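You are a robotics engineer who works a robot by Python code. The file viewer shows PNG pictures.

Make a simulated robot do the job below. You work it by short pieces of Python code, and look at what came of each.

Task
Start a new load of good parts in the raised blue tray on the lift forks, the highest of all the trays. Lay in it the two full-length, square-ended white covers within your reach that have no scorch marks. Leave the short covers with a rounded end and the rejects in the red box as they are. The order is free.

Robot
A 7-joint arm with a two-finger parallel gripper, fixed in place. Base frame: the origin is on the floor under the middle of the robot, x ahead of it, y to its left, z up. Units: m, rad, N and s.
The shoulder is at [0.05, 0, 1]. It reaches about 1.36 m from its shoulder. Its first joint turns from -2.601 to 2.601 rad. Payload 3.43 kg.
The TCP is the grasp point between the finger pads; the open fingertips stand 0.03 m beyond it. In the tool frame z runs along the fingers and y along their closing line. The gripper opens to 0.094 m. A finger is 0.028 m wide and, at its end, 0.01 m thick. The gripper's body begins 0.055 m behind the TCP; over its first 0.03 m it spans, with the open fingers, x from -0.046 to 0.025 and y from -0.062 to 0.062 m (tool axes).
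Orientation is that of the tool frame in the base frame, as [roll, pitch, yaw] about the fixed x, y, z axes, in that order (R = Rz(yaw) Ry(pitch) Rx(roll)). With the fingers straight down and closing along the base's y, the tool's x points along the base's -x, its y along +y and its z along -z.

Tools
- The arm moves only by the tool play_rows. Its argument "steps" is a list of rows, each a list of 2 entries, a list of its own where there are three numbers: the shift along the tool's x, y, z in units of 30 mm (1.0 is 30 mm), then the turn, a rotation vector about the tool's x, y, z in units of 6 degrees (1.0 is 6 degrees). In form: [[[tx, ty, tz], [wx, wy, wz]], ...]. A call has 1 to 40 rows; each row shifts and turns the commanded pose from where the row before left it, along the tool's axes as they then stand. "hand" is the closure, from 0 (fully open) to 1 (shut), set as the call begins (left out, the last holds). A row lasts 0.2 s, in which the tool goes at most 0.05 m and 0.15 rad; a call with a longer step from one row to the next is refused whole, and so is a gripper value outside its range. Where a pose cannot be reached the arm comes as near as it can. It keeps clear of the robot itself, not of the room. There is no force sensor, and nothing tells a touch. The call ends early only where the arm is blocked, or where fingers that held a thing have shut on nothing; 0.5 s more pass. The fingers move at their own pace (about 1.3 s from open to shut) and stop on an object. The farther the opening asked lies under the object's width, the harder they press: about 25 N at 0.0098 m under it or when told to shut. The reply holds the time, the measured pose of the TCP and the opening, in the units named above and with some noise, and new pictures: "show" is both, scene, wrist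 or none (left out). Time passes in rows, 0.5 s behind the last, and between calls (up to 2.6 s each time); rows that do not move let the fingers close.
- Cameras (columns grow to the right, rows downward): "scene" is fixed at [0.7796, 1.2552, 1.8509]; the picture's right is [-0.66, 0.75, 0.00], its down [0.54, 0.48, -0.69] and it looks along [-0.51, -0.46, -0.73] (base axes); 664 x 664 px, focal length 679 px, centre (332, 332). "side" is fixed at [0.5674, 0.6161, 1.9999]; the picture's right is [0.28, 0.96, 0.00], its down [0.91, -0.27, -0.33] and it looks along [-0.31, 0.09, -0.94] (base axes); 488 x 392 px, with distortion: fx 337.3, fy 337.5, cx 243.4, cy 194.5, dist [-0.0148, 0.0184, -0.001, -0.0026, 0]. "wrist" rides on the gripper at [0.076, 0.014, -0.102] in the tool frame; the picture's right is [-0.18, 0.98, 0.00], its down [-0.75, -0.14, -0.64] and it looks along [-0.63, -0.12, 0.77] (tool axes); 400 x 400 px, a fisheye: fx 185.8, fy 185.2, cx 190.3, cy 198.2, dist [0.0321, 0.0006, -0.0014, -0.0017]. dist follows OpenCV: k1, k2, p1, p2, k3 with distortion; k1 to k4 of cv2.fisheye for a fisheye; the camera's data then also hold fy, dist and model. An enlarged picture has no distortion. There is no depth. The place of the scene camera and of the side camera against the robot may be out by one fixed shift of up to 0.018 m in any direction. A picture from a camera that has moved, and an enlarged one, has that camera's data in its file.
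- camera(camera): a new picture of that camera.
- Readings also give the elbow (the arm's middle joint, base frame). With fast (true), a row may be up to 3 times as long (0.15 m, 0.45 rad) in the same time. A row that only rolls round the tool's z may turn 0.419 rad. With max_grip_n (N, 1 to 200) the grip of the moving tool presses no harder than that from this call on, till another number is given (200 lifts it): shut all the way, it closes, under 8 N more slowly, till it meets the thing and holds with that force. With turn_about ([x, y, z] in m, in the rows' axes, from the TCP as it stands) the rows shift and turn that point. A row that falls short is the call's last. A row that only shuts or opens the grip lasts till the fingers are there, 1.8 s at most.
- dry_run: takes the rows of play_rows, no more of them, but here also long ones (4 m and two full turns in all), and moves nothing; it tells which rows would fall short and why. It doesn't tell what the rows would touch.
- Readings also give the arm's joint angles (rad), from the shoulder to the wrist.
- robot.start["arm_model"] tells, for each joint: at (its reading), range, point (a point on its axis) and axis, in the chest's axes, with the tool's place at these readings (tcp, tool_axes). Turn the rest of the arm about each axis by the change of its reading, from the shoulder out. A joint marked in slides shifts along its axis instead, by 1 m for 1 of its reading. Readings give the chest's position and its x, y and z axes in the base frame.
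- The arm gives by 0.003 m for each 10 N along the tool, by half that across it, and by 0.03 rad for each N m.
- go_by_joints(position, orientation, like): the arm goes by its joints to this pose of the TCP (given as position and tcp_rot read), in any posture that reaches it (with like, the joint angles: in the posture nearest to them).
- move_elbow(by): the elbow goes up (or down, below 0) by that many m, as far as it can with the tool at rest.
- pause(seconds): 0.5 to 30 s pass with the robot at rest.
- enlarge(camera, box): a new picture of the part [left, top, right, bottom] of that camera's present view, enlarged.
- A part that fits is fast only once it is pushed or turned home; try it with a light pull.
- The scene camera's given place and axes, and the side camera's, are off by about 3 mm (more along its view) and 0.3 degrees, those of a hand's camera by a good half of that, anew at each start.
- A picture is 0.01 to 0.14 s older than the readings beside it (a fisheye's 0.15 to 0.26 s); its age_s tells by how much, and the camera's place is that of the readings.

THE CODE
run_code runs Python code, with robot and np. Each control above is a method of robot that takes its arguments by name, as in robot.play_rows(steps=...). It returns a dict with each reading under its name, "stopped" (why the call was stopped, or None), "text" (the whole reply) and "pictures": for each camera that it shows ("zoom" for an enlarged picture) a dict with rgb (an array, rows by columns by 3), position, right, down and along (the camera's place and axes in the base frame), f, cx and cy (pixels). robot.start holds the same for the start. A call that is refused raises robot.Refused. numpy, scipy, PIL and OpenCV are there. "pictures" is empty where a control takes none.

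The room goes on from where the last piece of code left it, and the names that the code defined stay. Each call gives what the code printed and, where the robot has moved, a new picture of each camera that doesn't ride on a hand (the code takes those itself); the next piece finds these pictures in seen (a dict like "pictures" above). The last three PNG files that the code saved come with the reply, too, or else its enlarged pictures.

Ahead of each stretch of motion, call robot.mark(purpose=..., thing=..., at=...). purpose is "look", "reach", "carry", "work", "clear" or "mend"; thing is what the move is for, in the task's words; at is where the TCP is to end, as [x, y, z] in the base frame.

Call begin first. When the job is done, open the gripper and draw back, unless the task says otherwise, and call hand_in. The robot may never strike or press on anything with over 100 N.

Request:
begin()

```text
The code runs in /workdir/runs/start0.
time_s: 0.0
position: [-0.0594, 0.9863, 1.26]
tcp_rot: [-3.141, 0.0, 3.14]
grip_width: 0.0941
joint angles: [-1.681, 2.005, 0.297, 0.297, 0.0, -2.005, 1.681]
elbow: [-0.0503, 0.8966, 1.4167]
chest position: [0.0006, -0.0003, 1.0006]
chest axes: [[1.0, 0.0, 0.0], [0.0, 1.0, 0.0], [0.0, 0.0, 1.0]]
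at 0 s; pictures: scene, side
```

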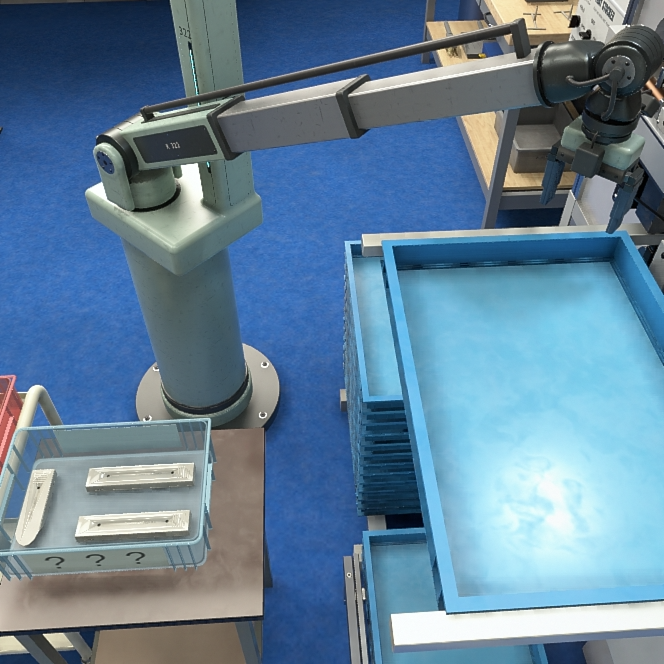

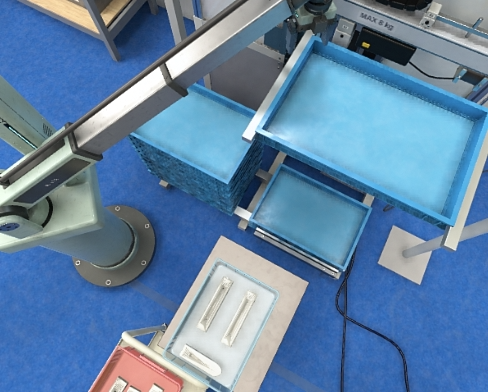

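```python
import json
print(robot.start.keys())
print(robot.start['arm_model'])
print(robot.start['text'])
from PIL import Image
def sv(p,n):
    Image.fromarray(np.asarray(p['rgb']).astype('uint8')).save(n)
def info(p): return {k:v for k,v in p.items() if k!='rgb'}
for k,p in robot.start['pictures'].items(): print(k,info(p))
z1=robot.enlarge(camera='scene',box=[0,390,240,630])['pictures']['zoom']; print(info(z1),z1['rgb'].shape)
z2=robot.enlarge(camera='side',box=[150,250,292,392])['pictures']['zoom']; print(info(z2),z2['rgb'].shape)
z3=robot.enlarge(camera='side',box=[70,292,170,392])['pictures']['zoom']
```

```text
dict_keys(['stopped', 'text', 'time_s', 'position', 'tcp_rot', 'grip_width', 'joint angles', 'elbow', 'chest position', 'chest axes', 'pictures', 'arm_model'])
{'at': [-1.68162, 2.00521, 0.29636, 0.2974, 0.0, -2.00521, 1.68145], 'range': [[-2.56563, 2.56563], [0.66323, 2.40855], [0.0, 0.33161], [0.0, 0.33161], [-2.86234, 2.86234], [-2.00713, 2.00713], [-3.00197, 3.00197]], 'point': [[0.05, 0.0, -0.13], [0.05, 0.0, 0.0], [-0.0178, 0.6097, 0.2846], [-0.0497, 0.8959, 0.4182], [-0.0497, 0.8959, 0.4182], [-0.0597, 0.986, 0.4603], [-0.0597, 0.986, 0.3953]], 'axis': [[0.0, 0.0, -1.0], [0.9939, 0.1106, 0.0], [-0.1003, 0.9016, 0.4209], [-0.1003, 0.9016, 0.4209], [-0.1003, 0.9016, 0.4209], [0.9939, 0.1105, 0.0], [0.0, 0.0001, -1.0]], 'slides': [False, False, True, True, False, False, False], 'tcp': [-0.0597, 0.986, 0.2603], 'tool_axes': [[-1.0, 0.0, 0.0], [0.0, 1.0, 0.0001], [0.0, 0.0001, -1.0]]}
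time_s: 0.0
position: [-0.0594, 0.9863, 1.26]
tcp_rot: [-3.141, 0.0, 3.14]
grip_width: 0.0941
joint angles: [-1.681, 2.005, 0.297, 0.297, 0.0, -2.005, 1.681]
elbow: [-0.0503, 0.8966, 1.4167]
chest position: [0.0006, -0.0003, 1.0006]
chest axes: [[1.0, 0.0, 0.0], [0.0, 1.0, 0.0], [0.0, 0.0, 1.0]]
scene {'position': array([0.7796, 1.2552, 1.8509]), 'right': array([-0.6639,  0.7478,  0.    ]), 'down': array([ 0.5429,  0.4819, -0.6877]), 'along': array([-0.5143, -0.4566, -0.726 ]), 'f': 679.3, 'cx': 332.0, 'cy': 332.0, 'age_s': 0.027}
wrist {'position': array([-0.1358,  0.9993,  1.3622]), 'right': array([ 1.835e-01,  9.830e-01, -6.000e-04]), 'down': array([ 0.7537, -0.1403,  0.6421]), 'along': array([ 0.6312, -0.1182, -0.7666]), 'f': 185.8, 'cx': 190.3, 'cy': 198.2, 'fy': 185.2, 'dist': array([ 0.0321,  0.0006, -0.0014, -0.0017]), 'model': 'fisheye', 'age_s': 0.228}
side {'position': array([0.5674, 0.6161, 1.9999]), 'right': array([0.2829, 0.9592, 0.    ]), 'down': array([ 0.9061, -0.2672, -0.3279]), 'along': array([-0.3145,  0.0928, -0.9447]), 'f': 337.3, 'cx': 243.4, 'cy': 194.5, 'fy': 337.5, 'dist': array([-0.0148,  0.0184, -0.001 , -0.0026,  0.    ]), 'model': 'radial', 'age_s': 0.022}
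{'position': array([0.7796, 1.2552, 1.8509]), 'right': array([-0.6639,  0.7478,  0.    ]), 'down': array([ 0.5429,  0.4819, -0.6877]), 'along': array([-0.5143, -0.4566, -0.726 ]), 'f': 1879.5, 'cx': 918.5, 'cy': -160.5, 'age_s': 0.027} (664, 664, 3)
{'position': array([0.5674, 0.6161, 1.9999]), 'right': array([0.2829, 0.9592, 0.    ]), 'down': array([ 0.9061, -0.2672, -0.3279]), 'along': array([-0.3145,  0.0928, -0.9447]), 'f': 924.3, 'cx': 304.5, 'cy': -152.2, 'age_s': 0.022} (392, 488, 3)
at 0 s; pictures: 002_zoom.png, 003_zoom.png, 004_zoom.png
```

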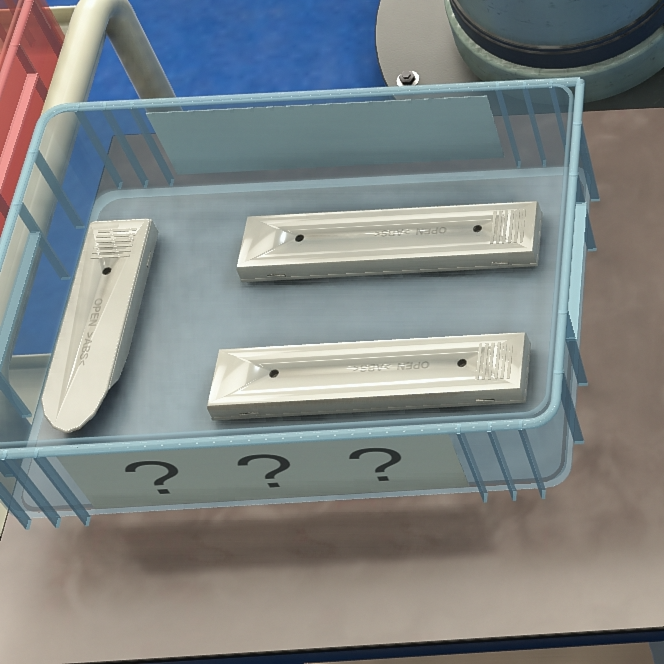

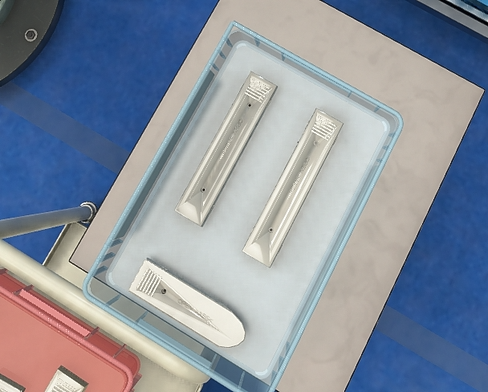

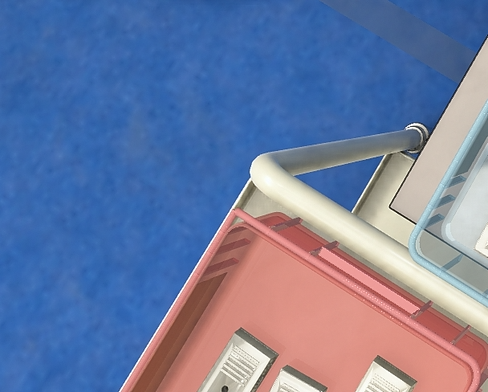

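```python
sv(robot.start['pictures']['wrist'],'w0.png')
za=robot.enlarge(camera='scene',box=[70,435,205,570])['pictures']['zoom']; print(info(za))
zb=robot.enlarge(camera='side',box=[180,270,280,350])['pictures']['zoom']; print(info(zb))
def svb(p,n,s=2):
    im=Image.fromarray(np.asarray(p['rgb']).astype('uint8')); im.resize((im.width*s,im.height*s),Image.LANCZOS).save(n)
svb(robot.start['pictures']['wrist'],'w0.png')
svb(za,'za.png');svb(zb,'zb.png')
```

```text
{'position': array([0.7796, 1.2552, 1.8509]), 'right': array([-0.6639,  0.7478,  0.    ]), 'down': array([ 0.5429,  0.4819, -0.6877]), 'along': array([-0.5143, -0.4566, -0.726 ]), 'f': 3341.3, 'cx': 1288.7, 'cy': -506.6, 'age_s': 0.027}
{'position': array([0.5674, 0.6161, 1.9999]), 'right': array([0.2829, 0.9592, 0.    ]), 'down': array([ 0.9061, -0.2672, -0.3279]), 'along': array([-0.3145,  0.0928, -0.9447]), 'f': 1640.6, 'cx': 308.4, 'cy': -367.5, 'age_s': 0.022}
at 0 s; pictures: w0.png, za.png, zb.png
```

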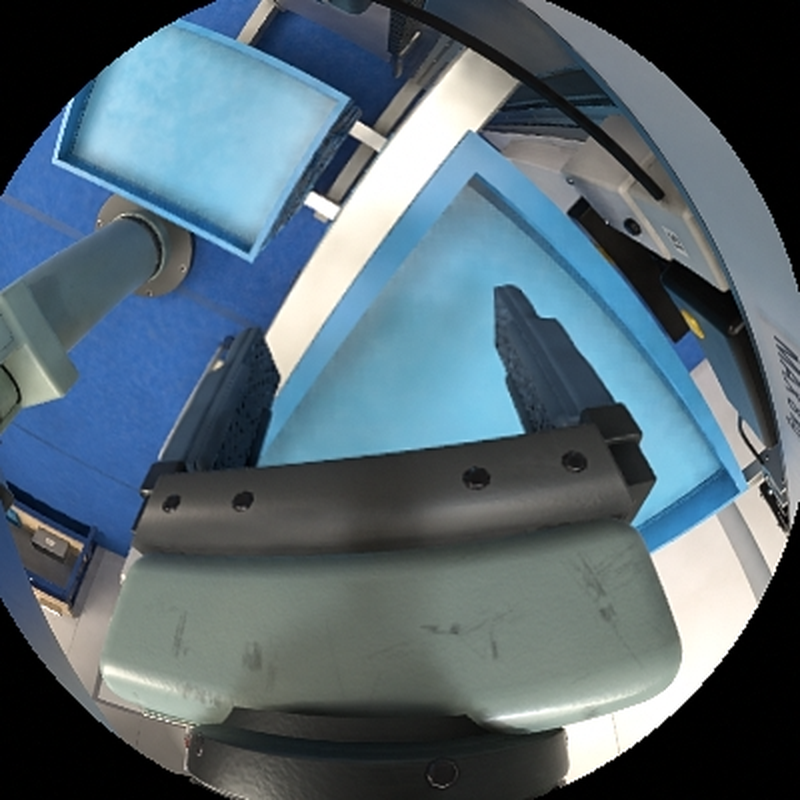

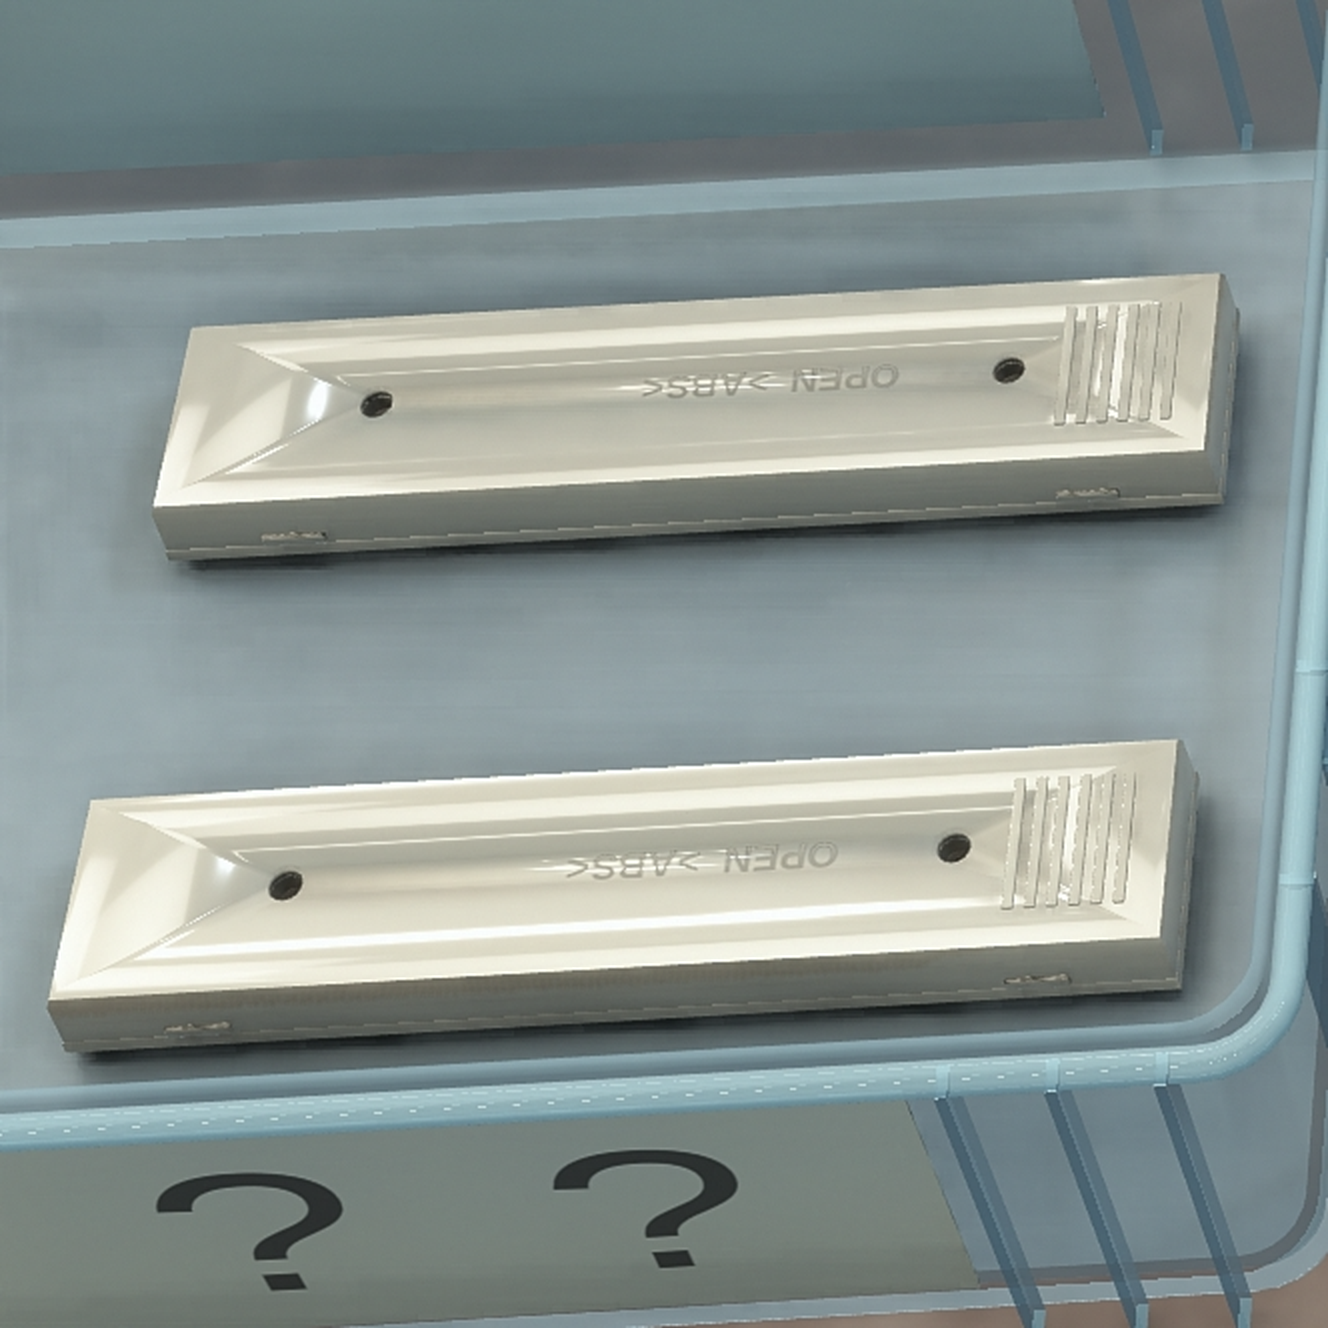

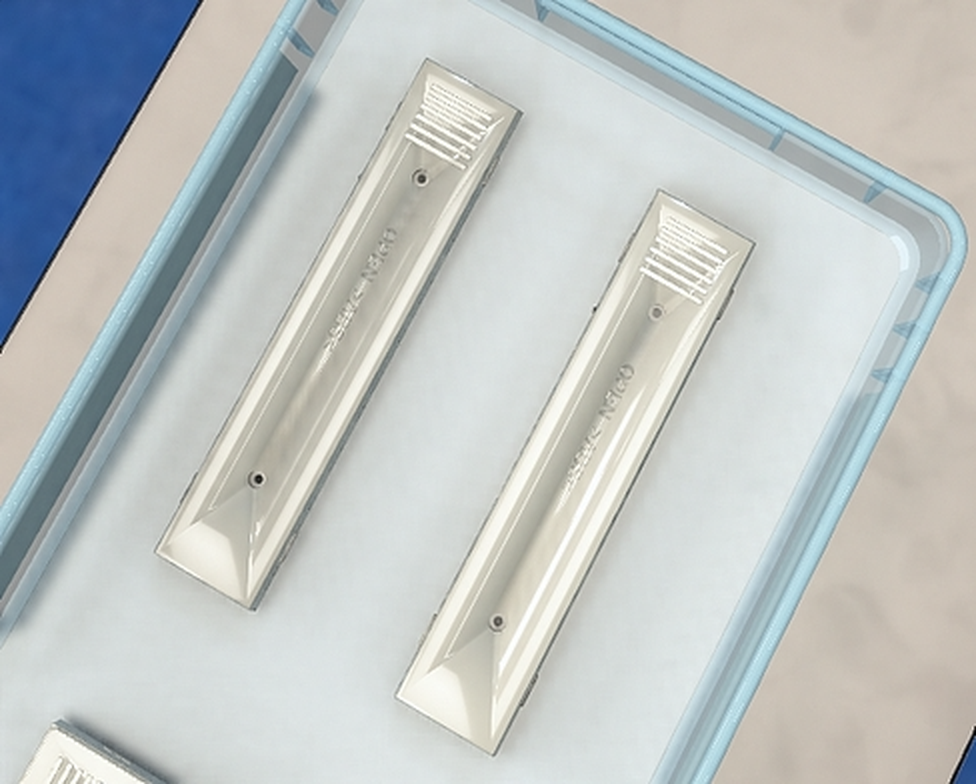

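```python
import cv2
def ray(p,u,v):
    fy=p.get('fy',p['f'])
    K=np.array([[p['f'],0,p['cx']],[0,fy,p['cy']],[0,0,1.]])
    pt=np.array([[[u,v]]],float)
    if p.get('model')=='fisheye': x,y=cv2.fisheye.undistortPoints(pt,K,np.array(p['dist']))[0,0]
    elif p.get('model')=='radial': x,y=cv2.undistortPoints(pt,K,np.array(p['dist']))[0,0]
    else: x,y=(u-p['cx'])/p['f'],(v-p['cy'])/fy
    d=x*p['right']+y*p['down']+p['along']
    return np.array(p['position']),d/np.linalg.norm(d)
def tri(*obs):
    A=np.zeros((3,3));b=np.zeros(3);rs=[ray(*o) for o in obs]
    for o,d in rs:
        M=np.eye(3)-np.outer(d,d);A+=M;b+=M@o
    X=np.linalg.solve(A,b)
    return X,[float(np.linalg.norm(np.cross(X-o,d))) for o,d in rs]
def onz(p,u,v,z):
    o,d=ray(p,u,v);return o+d*(z-o[2])/d[2]
def proj(p,X):
    X=np.atleast_2d(X)-p['position'];c=np.c_[X@p['right'],X@p['down'],X@p['along']]
    fy=p.get('fy',p['f']);K=np.array([[p['f'],0,p['cx']],[0,fy,p['cy']],[0,0,1.]])
    if p.get('model')=='fisheye': return cv2.fisheye.projectPoints(c[None],np.zeros(3),np.zeros(3),K,np.array(p['dist']))[0][0]
    D=np.array(p['dist']) if p.get('model')=='radial' else np.zeros(5)
    return cv2.projectPoints(c,np.zeros(3),np.zeros(3),K,D)[0][:,0]
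np.set_printoptions(precision=4,suppress=True)
pairs={'A_h1':((376,404),(258,479)),'A_h2':((1009,370),(421,178)),
'A_c1':((192,327),(156,550)),'A_c2':((154,507),(251,609)),'A_c3':((1204,449),(520,113)),'A_c4':((1222,274),(427,59)),
'B_h1':((286,885),(498,621)),'B_h2':((954,848),(657,312)),
'B_c1':((92,800),(396,696)),'B_c2':((48,1000),(494,755)),'B_c3':((1161,937),(754,243)),'B_c4':((1179,740),(660,190))}
P={}
for k,(a,b) in pairs.items():
    X,e=tri((za,a[0]/2,a[1]/2),(zb,b[0]/2,b[1]/2));P[k]=X;print(k,X,np.round(e,4))
for c in 'AB':
    print(c,np.linalg.norm(P[c+'_c1']-P[c+'_c2']),np.linalg.norm(P[c+'_c3']-P[c+'_c2']))
zc=robot.enlarge(camera='scene',box=[340,210,664,660])['pictures']['zoom']; print(info(zc),zc['rgb'].shape)
zd=robot.enlarge(camera='side',box=[230,20,488,260])['pictures']['zoom']; print(info(zd),zd['rgb'].shape)
svb(zc,'zc.png');svb(zd,'zd.png')
```

```text
A_h1 [0.552  0.4856 0.7358] [0.0035 0.0035]
A_h2 [0.467  0.57   0.7352] [0.0038 0.0038]
A_c1 [0.5651 0.4444 0.7351] [0.0032 0.0032]
A_c2 [0.5934 0.4724 0.7353] [0.0037 0.0037]
A_c3 [0.4544 0.612  0.7365] [0.0044 0.0044]
A_c4 [0.4257 0.5837 0.7344] [0.004 0.004]
B_h1 [0.6224 0.5559 0.7344] [0.0035 0.0035]
B_h2 [0.5375 0.6406 0.7342] [0.0037 0.0037]
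B_c1 [0.6358 0.5144 0.7335] [0.0035 0.0035]
B_c2 [0.6639 0.5426 0.7344] [0.0036 0.0036]
B_c3 [0.5241 0.6821 0.734 ] [0.004 0.004]
B_c4 [0.4962 0.6542 0.7337] [0.0039 0.0039]
A 0.03981321334900244 0.19693676513183944
B 0.03984868649862938 0.1975356101615306
{'position': array([0.7796, 1.2552, 1.8509]), 'right': array([-0.6639,  0.7478,  0.    ]), 'down': array([ 0.5429,  0.4819, -0.6877]), 'along': array([-0.5143, -0.4566, -0.726 ]), 'f': 1002.4, 'cx': 174.1, 'cy': 180.0, 'age_s': 0.027} (664, 664, 3)
{'position': array([0.5674, 0.6161, 1.9999]), 'right': array([0.2829, 0.9592, 0.    ]), 'down': array([ 0.9061, -0.2672, -0.3279]), 'along': array([-0.3145,  0.0928, -0.9447]), 'f': 548.2, 'cx': 82.7, 'cy': 284.2, 'age_s': 0.022} (392, 488, 3)
at 0 s; pictures: zc.png, zd.png
```

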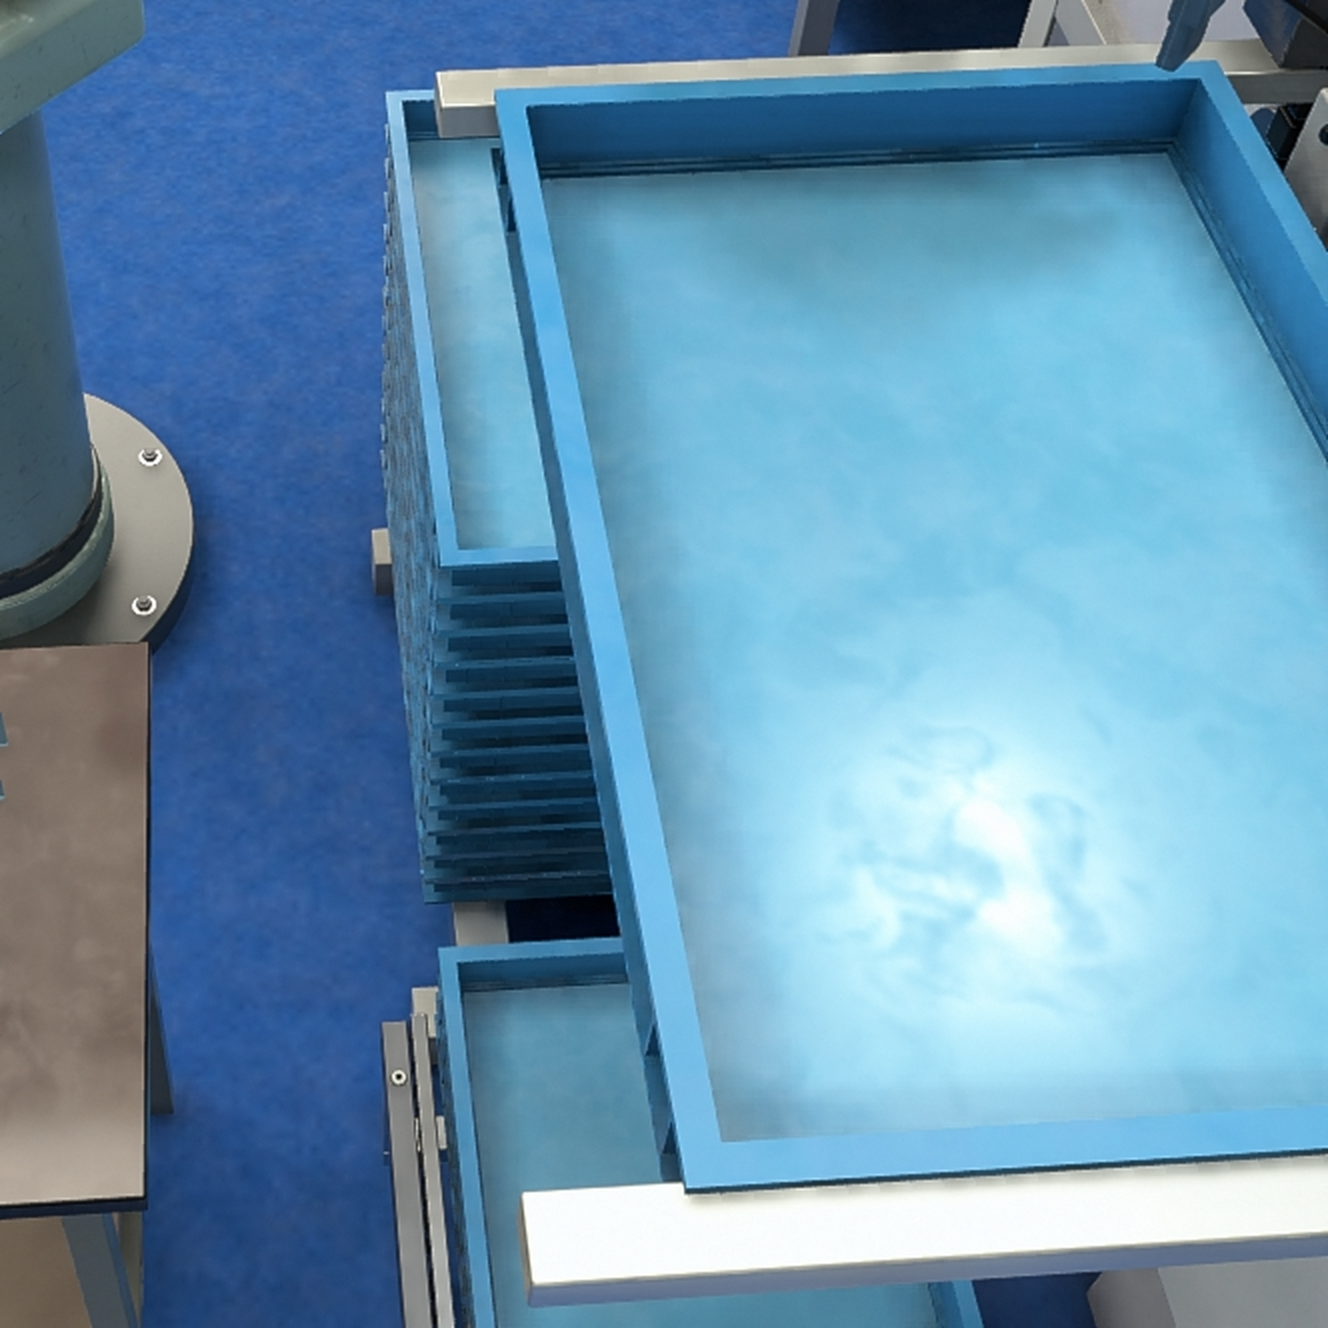

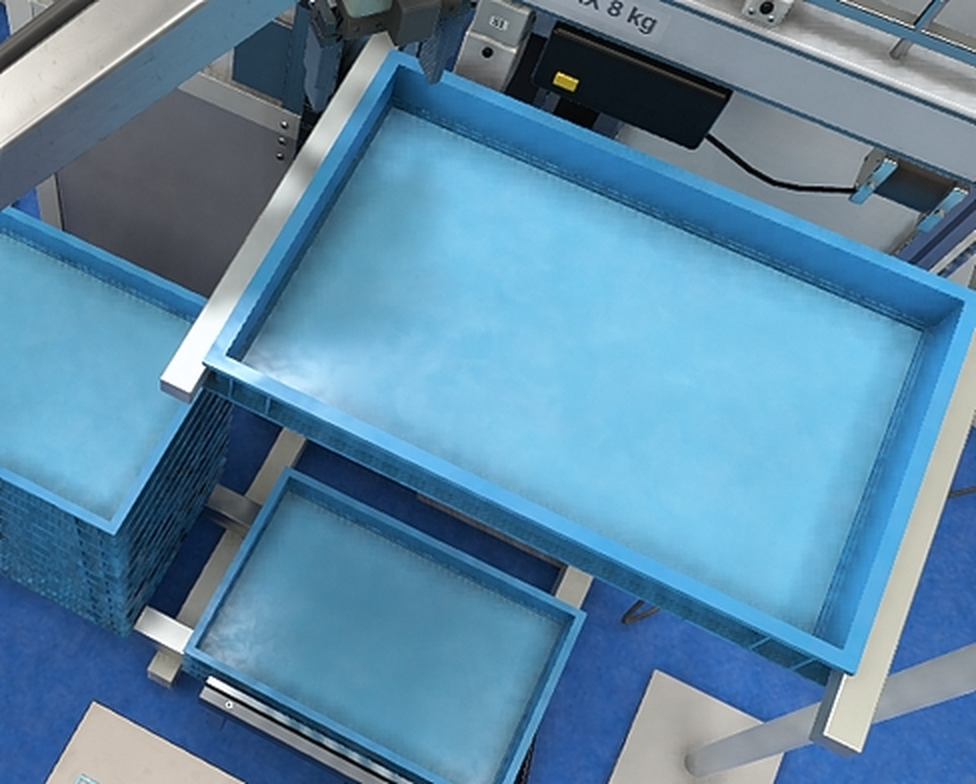

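```python
pairs={'T_near_far_outer':((496,90),(204,363)),'T_nf_inner':((526,106),(227,355)),'T_nn_outer':((686,1189),(855,671)),'T_nn_inner':((722,1141),(844,648)),
'T_ff_inner':((1198,79),(399,66)),'T_ff_floor':((1168,153),(392,107)),'fork1':((438,72),(160,380)),'fork2':((523,1193),(829,736)),'fork2b':((533,1285),(862,752))}
for k,(a,b) in pairs.items():
    X,e=tri((zc,a[0]/2,a[1]/2),(zd,b[0]/2,b[1]/2));P[k]=X;print(k,X,np.round(e,4))
print('box corner',tri((z1,582,79),(z2,235,21)))
print('table corner',tri((zc,148/2,643/2),(robot.start['pictures']['side'],221,235)),tri((zc,145/2,1196/2),(z2,484,90)))
ze=robot.enlarge(camera='scene',box=[530,110,664,244])['pictures']['zoom']; print(info(ze))
zf=robot.enlarge(camera='side',box=[270,0,352,66])['pictures']['zoom']; print(info(zf))
svb(ze,'ze.png');svb(zf,'zf.png')
from scipy.spatial.transform import Rotation as Rot
p0=np.array(robot.start['position']);R0=Rot.from_euler('xyz',robot.start['tcp_rot']).as_matrix()
for s in (-1,1):
    X=p0+R0@np.array([0,s*0.052,0.03]);print(X,2*proj(ze,X),2*proj(zf,X),2*proj(robot.start['pictures']['wrist'],X))
```

```text
T_near_far_outer [0.1344 0.7778 1.2027] [0.0047 0.0047]
T_nf_inner [0.1339 0.7977 1.2034] [0.0039 0.0039]
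T_nn_outer [0.5225 1.1695 1.1978] [0.0026 0.0026]
T_nn_inner [0.5035 1.1693 1.1997] [0.0034 0.0034]
T_ff_inner [-0.1106  1.0411  1.2024] [0.005 0.005]
T_ff_floor [-0.1049  1.0417  1.1566] [0.0052 0.0052]
fork1 [0.1347 0.7398 1.1944] [0.0049 0.0049]
fork2 [0.5595 1.1299 1.1955] [0.0045 0.0045]
fork2b [0.5778 1.1495 1.1917] [0.0037 0.0037]
box corner (array([0.3691, 0.5828, 0.8183]), [0.0035865927442569738, 0.0035865927442568428])
table corner (array([0.27  , 0.6137, 0.7128]), [0.003912348088629461, 0.003912348088629518]) (array([0.5352, 0.8798, 0.7084]), [0.004736030481382262, 0.0047360304813823485])
{'position': array([0.7796, 1.2552, 1.8509]), 'right': array([-0.6639,  0.7478,  0.    ]), 'down': array([ 0.5429,  0.4819, -0.6877]), 'along': array([-0.5143, -0.4566, -0.726 ]), 'f': 3366.3, 'cx': -981.1, 'cy': 1100.1, 'age_s': 0.027}
{'position': array([0.5674, 0.6161, 1.9999]), 'right': array([0.2829, 0.9592, 0.    ]), 'down': array([ 0.9061, -0.2672, -0.3279]), 'along': array([-0.3145,  0.0928, -0.9447]), 'f': 1991.2, 'cx': -157.9, 'cy': 1150.7, 'age_s': 0.022}
[-0.0595  0.9343  1.23  ] [[ 112.7991 1001.2331]] [[217.9348 629.0999]] [[266.5985 354.8416]]
[-0.0593  1.0383  1.23  ] [[ 746.1243 1287.9245]] [[625.0425 531.7208]] [[508.2555 316.9733]]
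at 0 s; pictures: ze.png, zf.png
```

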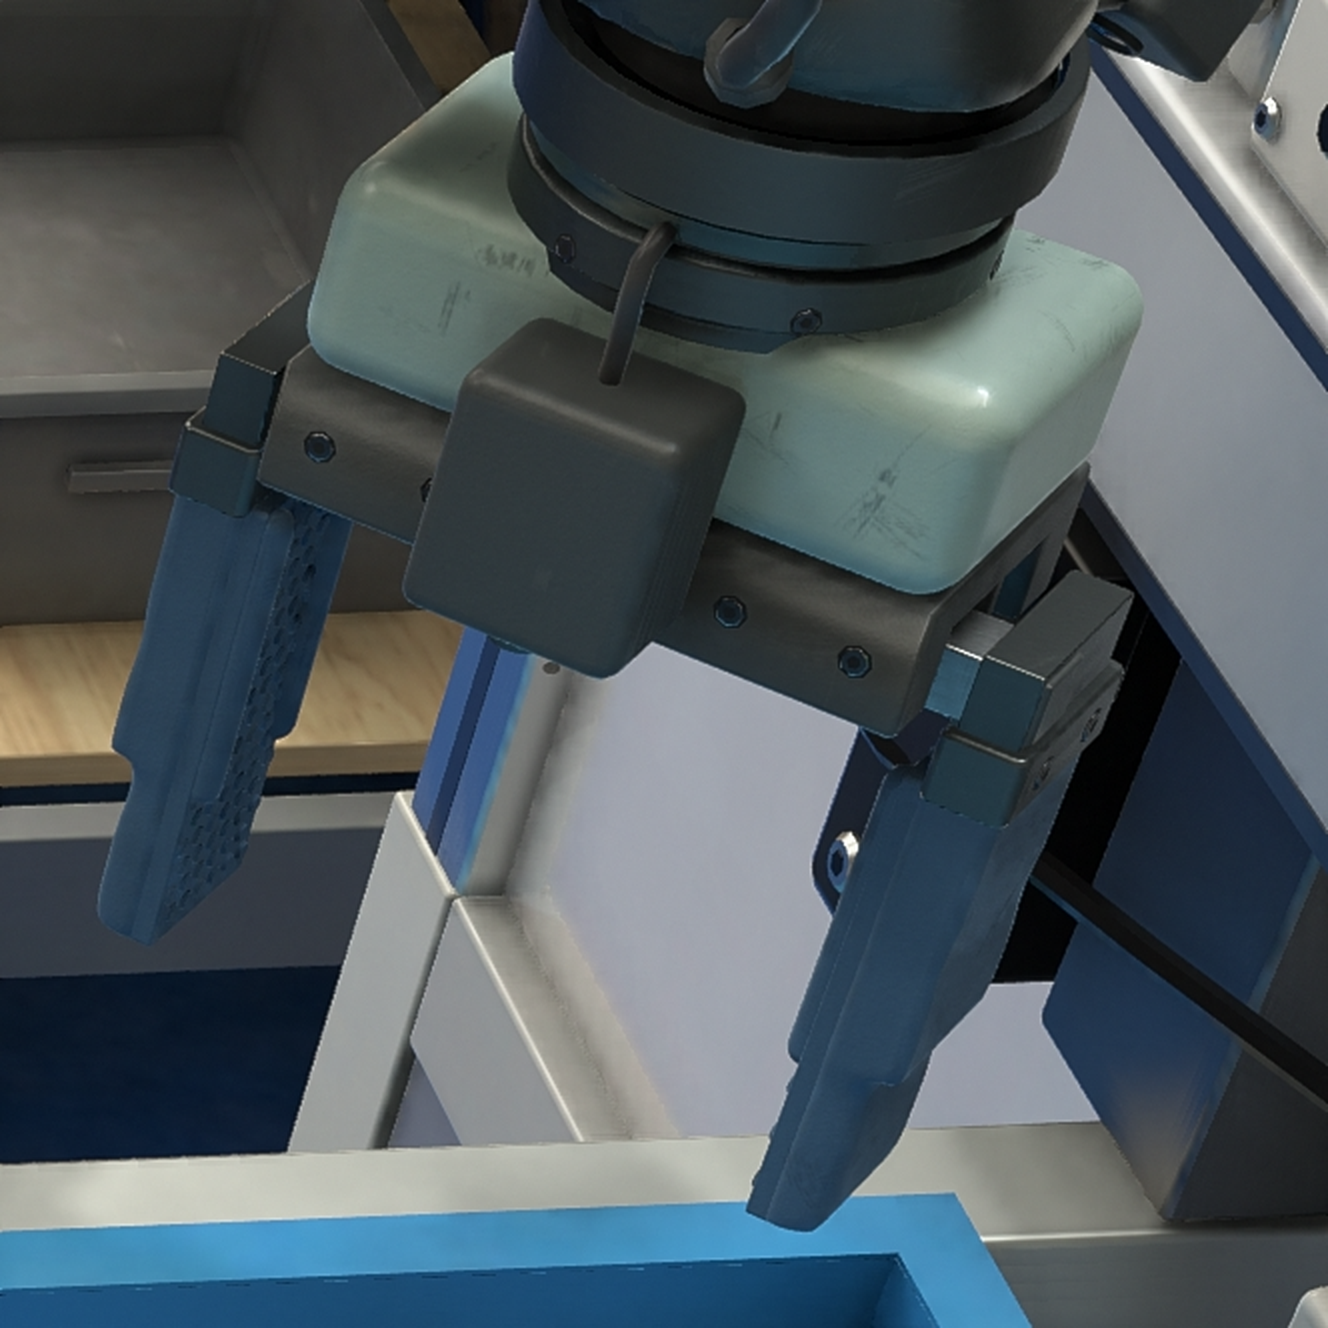

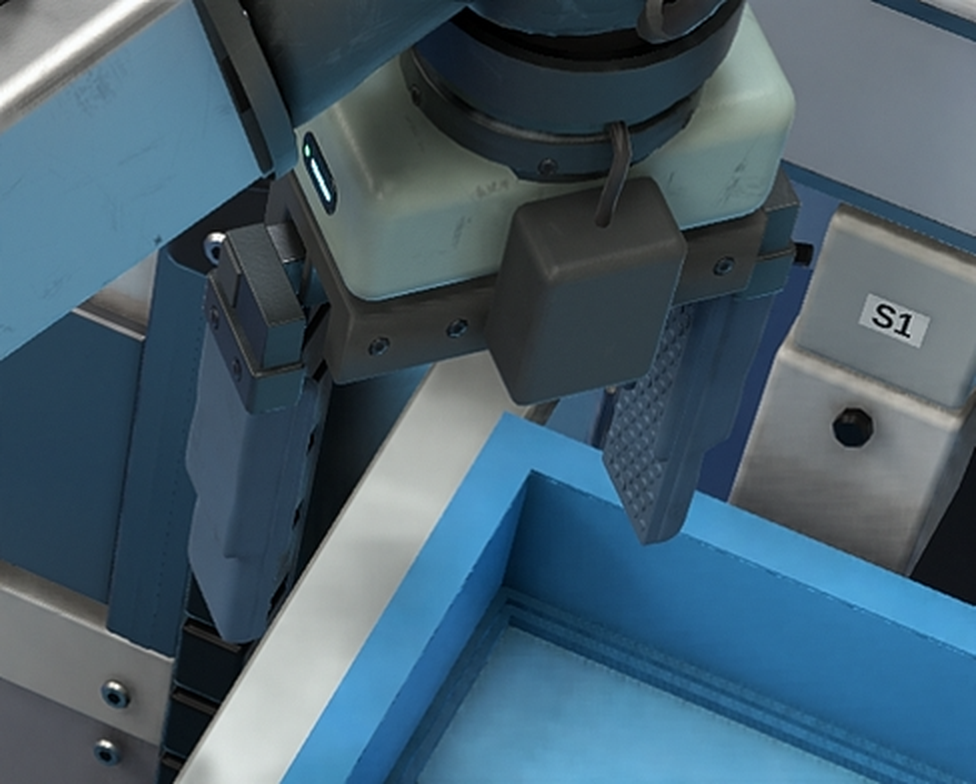

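```python
pairs={'tipL':((130,934),(238,640)),'tipR':((785,1222),(660,541)),'scr1':((319,446),(378,346)),'scr4':((854,661),(724,265)),'rs':((565,246),(547,166)),'tray_o':((954,1193),(506,412)),'tray_i':((897,1254),(532,471))}
for k,(a,b) in pairs.items():
    X,e=tri((ze,a[0]/2,a[1]/2),(zf,b[0]/2,b[1]/2));P[k]=X;print(k,X,np.round(e,4), R0.T@(X-p0))
zw=robot.enlarge(camera='wrist',box=[110,20,330,240])['pictures']['zoom']; print(info(zw),zw['rgb'].shape)
svb(zw,'zw.png',3)
print(3*proj(zw,P['tray_o']),3*proj(zw,P['tray_i']),3*proj(zw,P['T_ff_floor']))
for s in (-1,1):
    X=p0+R0@np.array([0,s*0.047,0.03]);print(X,3*proj(zw,X))
```

```text
tipL [-0.0491  0.9351  1.2444] [0.0048 0.0048] [-0.0104 -0.0512  0.0156]
tipR [-0.0474  1.0405  1.2459] [0.0051 0.0051] [-0.0119  0.0542  0.0141]
scr1 [-0.0355  0.9484  1.3402] [0.0042 0.0042] [-0.0239 -0.0379 -0.0802]
scr4 [-0.0355  1.027   1.3403] [0.0042 0.0042] [-0.0239  0.0407 -0.0803]
rs [-0.0303  0.9752  1.3836] [0.0042 0.0042] [-0.0292 -0.0111 -0.1236]
tray_o [-0.1314  1.0415  1.2027] [0.0048 0.0048] [0.0721 0.0551 0.0573]
tray_i [-0.1121  1.0414  1.2023] [0.0048 0.0048] [0.0528 0.0551 0.0577]
{'position': array([-0.1358,  0.9993,  1.3622]), 'right': array([ 0.1835,  0.983 , -0.0006]), 'down': array([ 0.7537, -0.1403,  0.6421]), 'along': array([ 0.6312, -0.1182, -0.7666]), 'f': 142.0, 'cx': 95.2, 'cy': 304.4, 'age_s': 0.228} (400, 400, 3)
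[[435.9225 540.5359]] [[432.9333 621.6099]] [[403.0551 629.2247]]
[-0.0595  0.9393  1.23  ] [[163.4194 861.727 ]]
[-0.0593  1.0333  1.23  ] [[424.607  819.4926]]
at 0 s; pictures: zw.png
```

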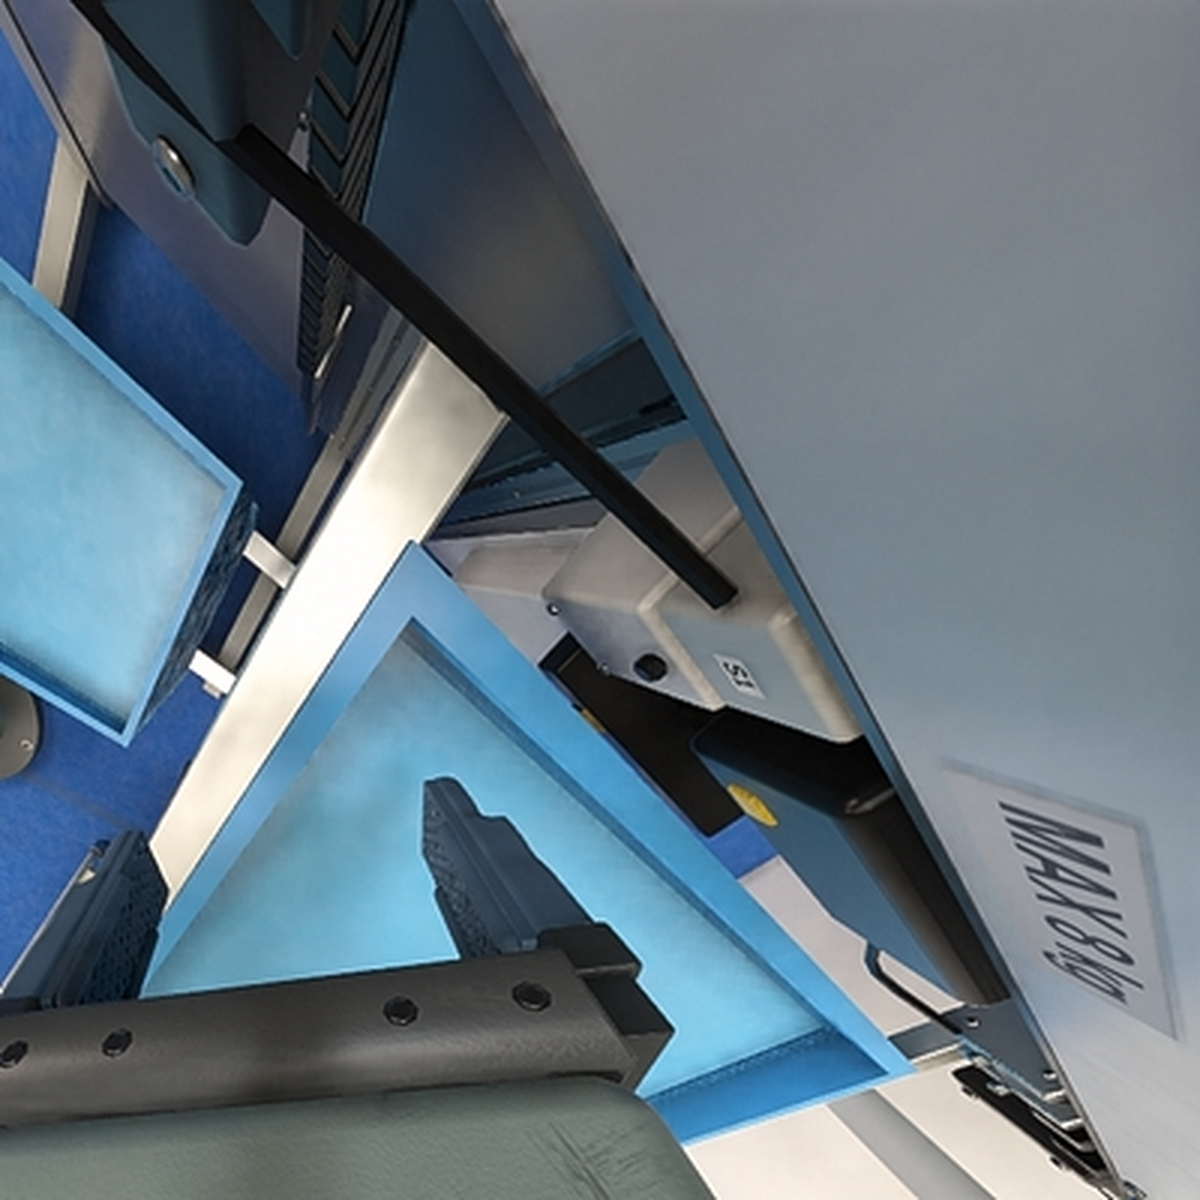

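```python
def tool_ray(u,v):
    o,d=ray(zw,u/3,v/3);return R0.T@(o-p0),R0.T@d
for nm,(u,v),y in [('s1',(14,1053),-0.0393),('s4',(531,995),0.0393),('tipR',(425,779),0.047),('tipL',(143,833),-0.047)]:
    o,d=tool_ray(u,v);print(nm,o+d*(y-o[1])/d[1],[o+d*(x-o[0])/d[0] for x in ((0.024,0.025) if nm[0]=='s' else (0.008,0.011,0.014))])
for nm,uv in [('tray_o',(413,540)),('tray_i',(411,617))]:
    print(nm,[onz(zw,uv[0]/3,uv[1]/3,z) for z in (1.2027,1.195,1.188)])
w0=robot.start['pictures']['wrist']
# base plate bolts
zg=robot.enlarge(camera='scene',box=[125,310,295,480])['pictures']['zoom']; 
zh=robot.enlarge(camera='side',box=[60,195,180,295])['pictures']['zoom']; 
svb(zg,'zg.png');svb(zh,'zh.png')
```

```text
s1 [ 0.0261 -0.0393 -0.0655] [array([ 0.024 , -0.0414, -0.064 ]), array([ 0.025 , -0.0404, -0.0647])]
s4 [ 0.0213  0.0393 -0.0619] [array([ 0.024 ,  0.038 , -0.0639]), array([ 0.025 ,  0.0375, -0.0647])]
tipR [0.0142 0.047  0.0308] [array([0.008 , 0.0504, 0.044 ]), array([0.011 , 0.0487, 0.0376]), array([0.014 , 0.0471, 0.0312])]
tipL [ 0.0153 -0.047   0.0243] [array([ 0.008 , -0.0542,  0.0395]), array([ 0.011 , -0.0512,  0.0333]), array([ 0.014 , -0.0483,  0.0271])]
tray_o [array([-0.1327,  1.0351,  1.2027]), array([-0.1326,  1.0369,  1.195 ]), array([-0.1324,  1.0384,  1.188 ])]
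tray_i [array([-0.1146,  1.0346,  1.2027]), array([-0.1136,  1.0363,  1.195 ]), array([-0.1127,  1.0379,  1.188 ])]
at 0 s; pictures: zg.png, zh.png
```

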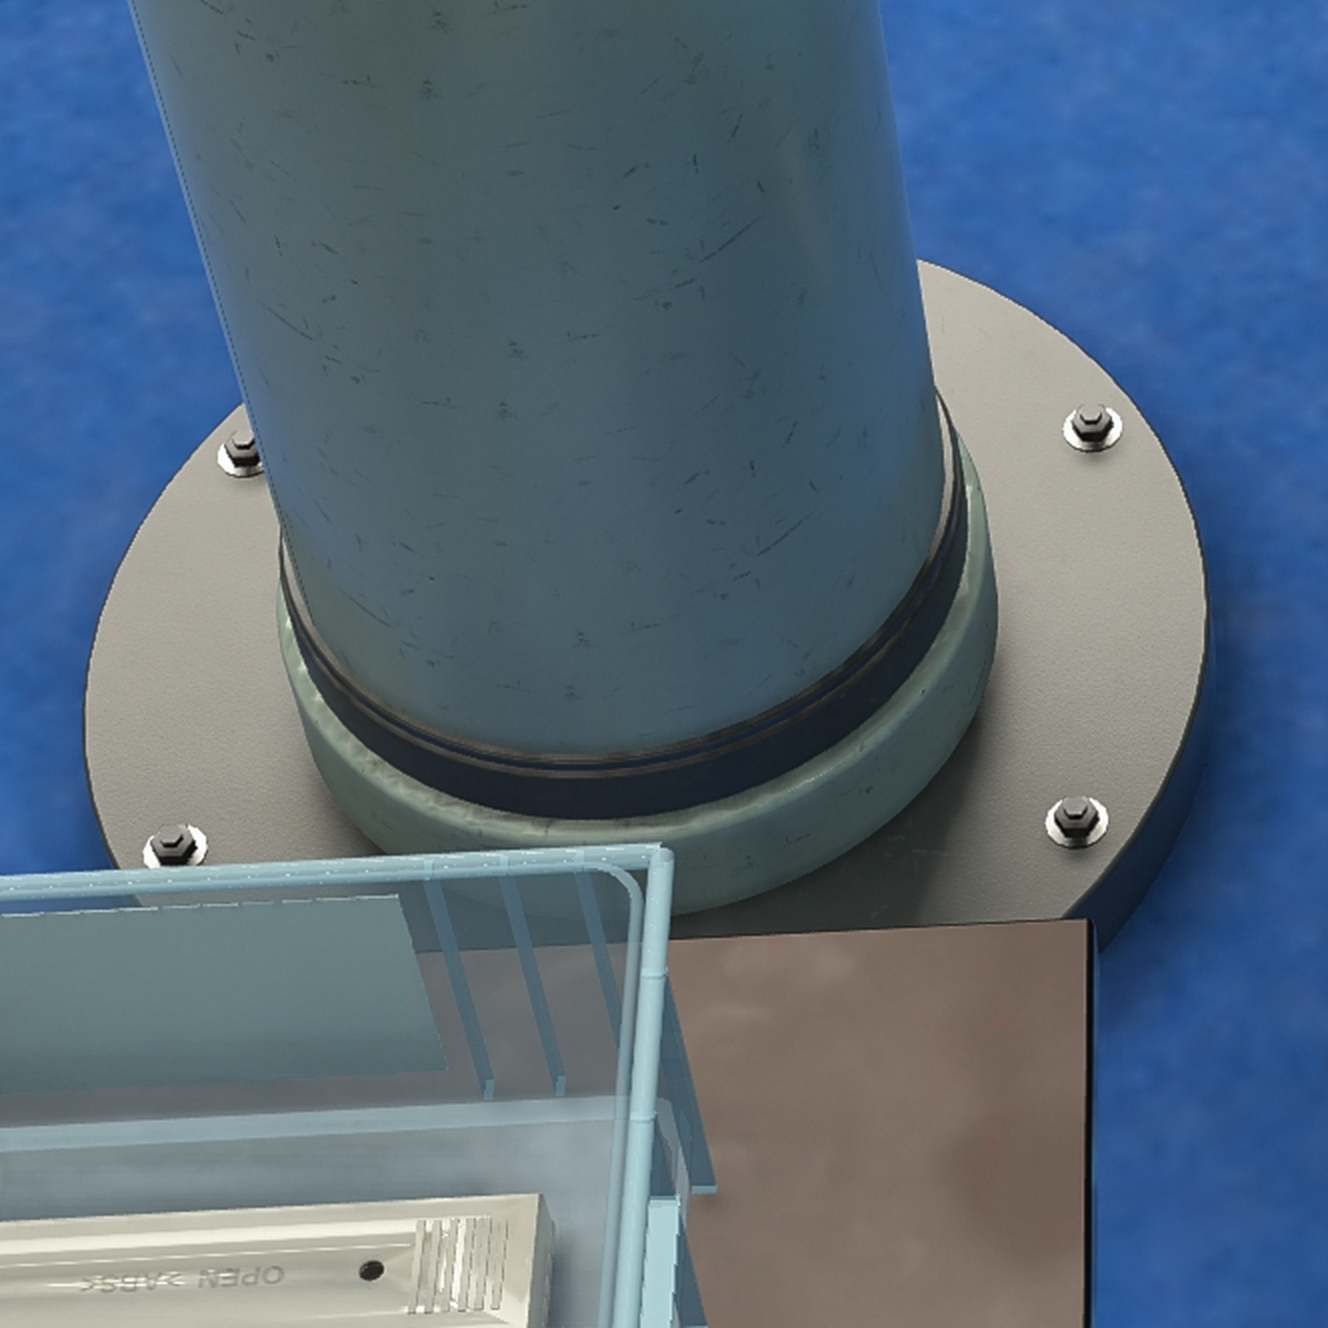

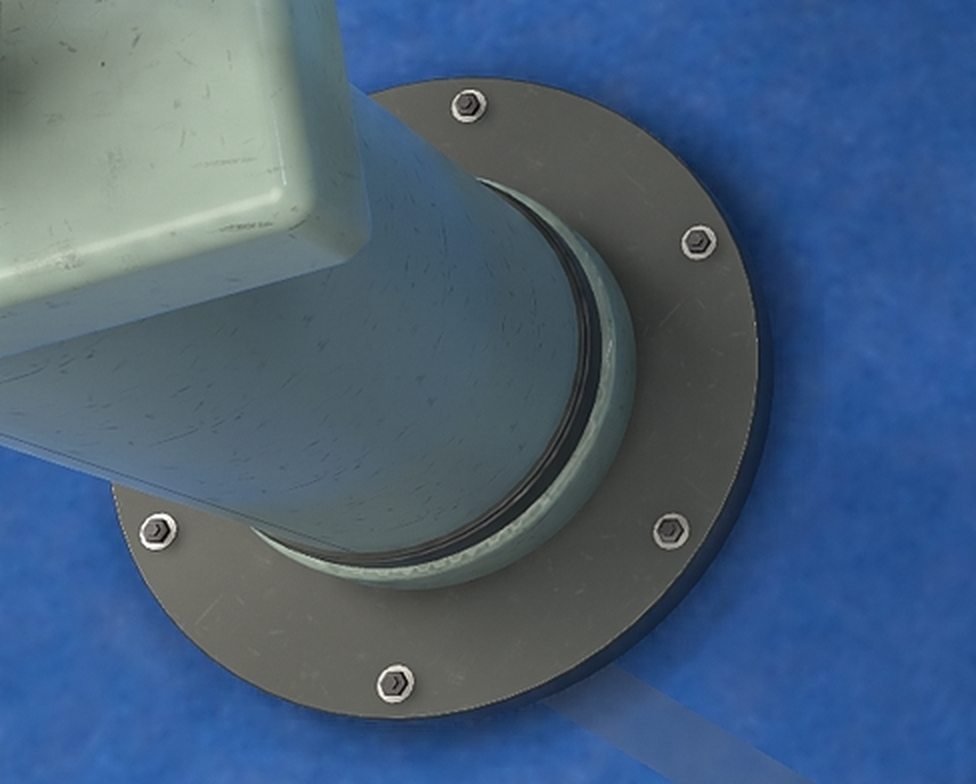

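```python
from scipy.optimize import least_squares
for a,b in [((1092,429),(469,105)),((1077,822),(699,242)),((175,849),(396,683)),((247,455),(159,531))]:
    print(tri((zg,a[0]/2,a[1]/2),(zh,b[0]/2,b[1]/2)))
OBS={}
def add(k,cam,p,uv,s=2): OBS.setdefault(k,[]).append((cam,p,uv[0]/s,uv[1]/s))
def addp(d,pa,pb):
    for k,(a,b) in d.items(): add(k,'scene',pa,a);add(k,'side',pb,b)
addp({'A_h1':((376,404),(258,479)),'A_h2':((1009,370),(421,178)),
'A_c1':((192,327),(156,550)),'A_c2':((154,507),(251,609)),'A_c3':((1204,449),(520,113)),'A_c4':((1222,274),(427,59)),
'B_h1':((286,885),(498,621)),'B_h2':((954,848),(657,312)),
'B_c1':((92,800),(396,696)),'B_c2':((48,1000),(494,755)),'B_c3':((1161,937),(754,243)),'B_c4':((1179,740),(660,190))},za,zb)
addp({'T_nf_outer':((496,90),(204,363)),'T_nf_inner':((526,106),(227,355)),'T_nn_outer':((686,1189),(855,671)),'T_nn_inner':((722,1141),(844,648)),'T_floor':((1168,153),(392,107))},zc,zd)
addp({'scr1':((319,446),(378,346)),'scr4':((854,661),(724,265)),'tray_o':((954,1193),(506,412)),'tray_i':((897,1254),(532,471))},ze,zf)
addp({'b0':((1092,429),(469,105)),'b1':((1077,822),(699,242)),'b3':((175,849),(396,683)),'b4':((247,455),(159,531))},zg,zh)
add('box','scene',zg,(664,850));add('box','side',z2,(235,21),1)
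add('tab2','scene',zc,(145,1196));add('tab2','side',z2,(484,90),1)
add('tray_o','wrist',zw,(413,540),3);add('tray_i','wrist',zw,(411,617),3)
def corr(p,cam,th):
    q=dict(p);i={'scene':0,'side':1,'wrist':2}[cam];t=th[6*i:6*i+3];r=th[6*i+3:6*i+6]
    if cam=='wrist':
        M=np.c_[p['right'],p['down'],p['along']];t=M@t;r=M@r
    else: t=t+th[18:21]
    Rm=Rot.from_rotvec(r).as_matrix()
    q['position']=p['position']+t
    for k in('right','down','along'):q[k]=Rm@p[k]
    return q
def solve():
    keys=list(OBS);X0=[tri(*[(p,u,v) for c,p,u,v in OBS[k]])[0] for k in keys]
    def res(x):
        th=x[:21];X=dict(zip(keys,x[21:].reshape(-1,3)));r=[]
        r+=list(th/np.r_[[.003]*3,[.004]*3,[.003]*3,[.004]*3,[.0015]*3,[.003]*3,[.01]*3])
        for k in keys:
            for c,p,u,v in OBS[k]:
                o,d=ray(corr(p,c,th),u,v);D=X[k]-o;L=np.linalg.norm(D)
                s=(0.0005+0.003*L) if c=='wrist' else 0.0005*L*(2.5 if k[0]=='T' or k in('box','tab2') else 1)
                r+=list(np.cross(D,d)/s)
        for k,s in(('scr1',-1),('scr4',1)): r+=list((X[k]-(np.array([-0.0597,0.9862,1.26])+R0@np.array([-0.024,s*0.0393,-0.064])))/0.001)
        for g in ([c+'_c%d'%i for c in 'AB' for i in (1,2,3,4)],['T_nf_outer','T_nf_inner','T_nn_outer','T_nn_inner','tray_o','tray_i'],['b0','b1','b3','b4'],['A_h1','A_h2','B_h1','B_h2']):
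            z=np.array([X[k][2] for k in g]);r+=list((z-z.mean())/0.0005)
        r+=list((X['b0']+X['b3'])[:2]/0.002)+list((X['b1']+X['b4'])[:2]/0.002)
        return np.array(r)
    s=least_squares(res,np.r_[np.zeros(21),np.ravel(X0)],x_scale=0.003)
    sd=np.sqrt(np.diag(np.linalg.inv(s.jac.T@s.jac)))
    return s.x[:21],dict(zip(keys,s.x[21:].reshape(-1,3))),dict(zip(keys,sd[21:].reshape(-1,3))),s.cost
th,X,SD,cost=solve();print(th,cost)
for k in X:print(k,X[k],SD[k])
```

```text
(array([-0.2096,  0.0607,  0.0641]), [0.004398949344015036, 0.00439894934401515])
(array([-0.0545,  0.2089,  0.063 ]), [0.004862973688492191, 0.004862973688492346])
(array([ 0.2025, -0.0605,  0.0632]), [0.004453231416916465, 0.004453231416916368])
(array([ 0.0471, -0.2095,  0.0618]), [0.004055356822387071, 0.004055356822387239])
[ 0.0011 -0.0006 -0.0022  0.0005 -0.0027  0.0005 -0.001   0.0004  0.001
  0.0028  0.0008  0.0021  0.0009  0.0001 -0.0002  0.      0.0006  0.0004
  0.0012 -0.0021 -0.0137] 8.331286375893004
A_h1 [0.5549 0.486  0.7204] [0.0018 0.0021 0.003 ]
A_h2 [0.4698 0.5703 0.7204] [0.0016 0.0019 0.0029]
A_c1 [0.568  0.4449 0.7201] [0.0018 0.0022 0.0029]
A_c2 [0.5962 0.4729 0.7201] [0.0018 0.0022 0.0029]
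A_c3 [0.4569 0.6119 0.7202] [0.0016 0.0018 0.0029]
A_c4 [0.4285 0.584  0.72  ] [0.0015 0.0018 0.0029]
B_h1 [0.6251 0.5566 0.7204] [0.0019 0.0022 0.0029]
B_h2 [0.5402 0.6412 0.7204] [0.0017 0.002  0.0029]
B_c1 [0.6387 0.5154 0.72  ] [0.0019 0.0023 0.0029]
B_c2 [0.6667 0.5434 0.7201] [0.002  0.0023 0.0029]
B_c3 [0.5268 0.6826 0.7201] [0.0017 0.0019 0.0029]
B_c4 [0.499  0.6547 0.72  ] [0.0017 0.0019 0.0029]
T_nf_outer [0.1353 0.7764 1.186 ] [0.0016 0.0014 0.0012]
T_nf_inner [0.1342 0.7962 1.186 ] [0.0015 0.0014 0.0012]
T_nn_outer [0.525  1.1685 1.1859] [0.0024 0.0016 0.0012]
T_nn_inner [0.5053 1.1686 1.186 ] [0.0023 0.0016 0.0012]
T_floor [-0.1052  1.0404  1.1399] [0.0027 0.0014 0.0027]
scr1 [-0.0357  0.9467  1.324 ] [0.0008 0.0007 0.0008]
scr4 [-0.0357  1.0254  1.3241] [0.0008 0.0007 0.0008]
tray_o [-0.1321  1.04    1.1859] [0.0011 0.0009 0.0011]
tray_i [-0.1123  1.0399  1.1859] [0.0011 0.0009 0.0011]
b0 [-0.2066  0.0601  0.0456] [0.0012 0.0011 0.0066]
b1 [-0.0513  0.2088  0.0456] [0.0011 0.001  0.0065]
b3 [ 0.2064 -0.0603  0.0456] [0.0012 0.0012 0.0066]
b4 [ 0.0515 -0.2087  0.0456] [0.0012 0.0012 0.0066]
box [0.3718 0.5825 0.8024] [0.002  0.0022 0.0045]
tab2 [0.5378 0.8803 0.6956] [0.0022 0.0023 0.0047]
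at 0 s; pictures: none, as the robot has not moved
```

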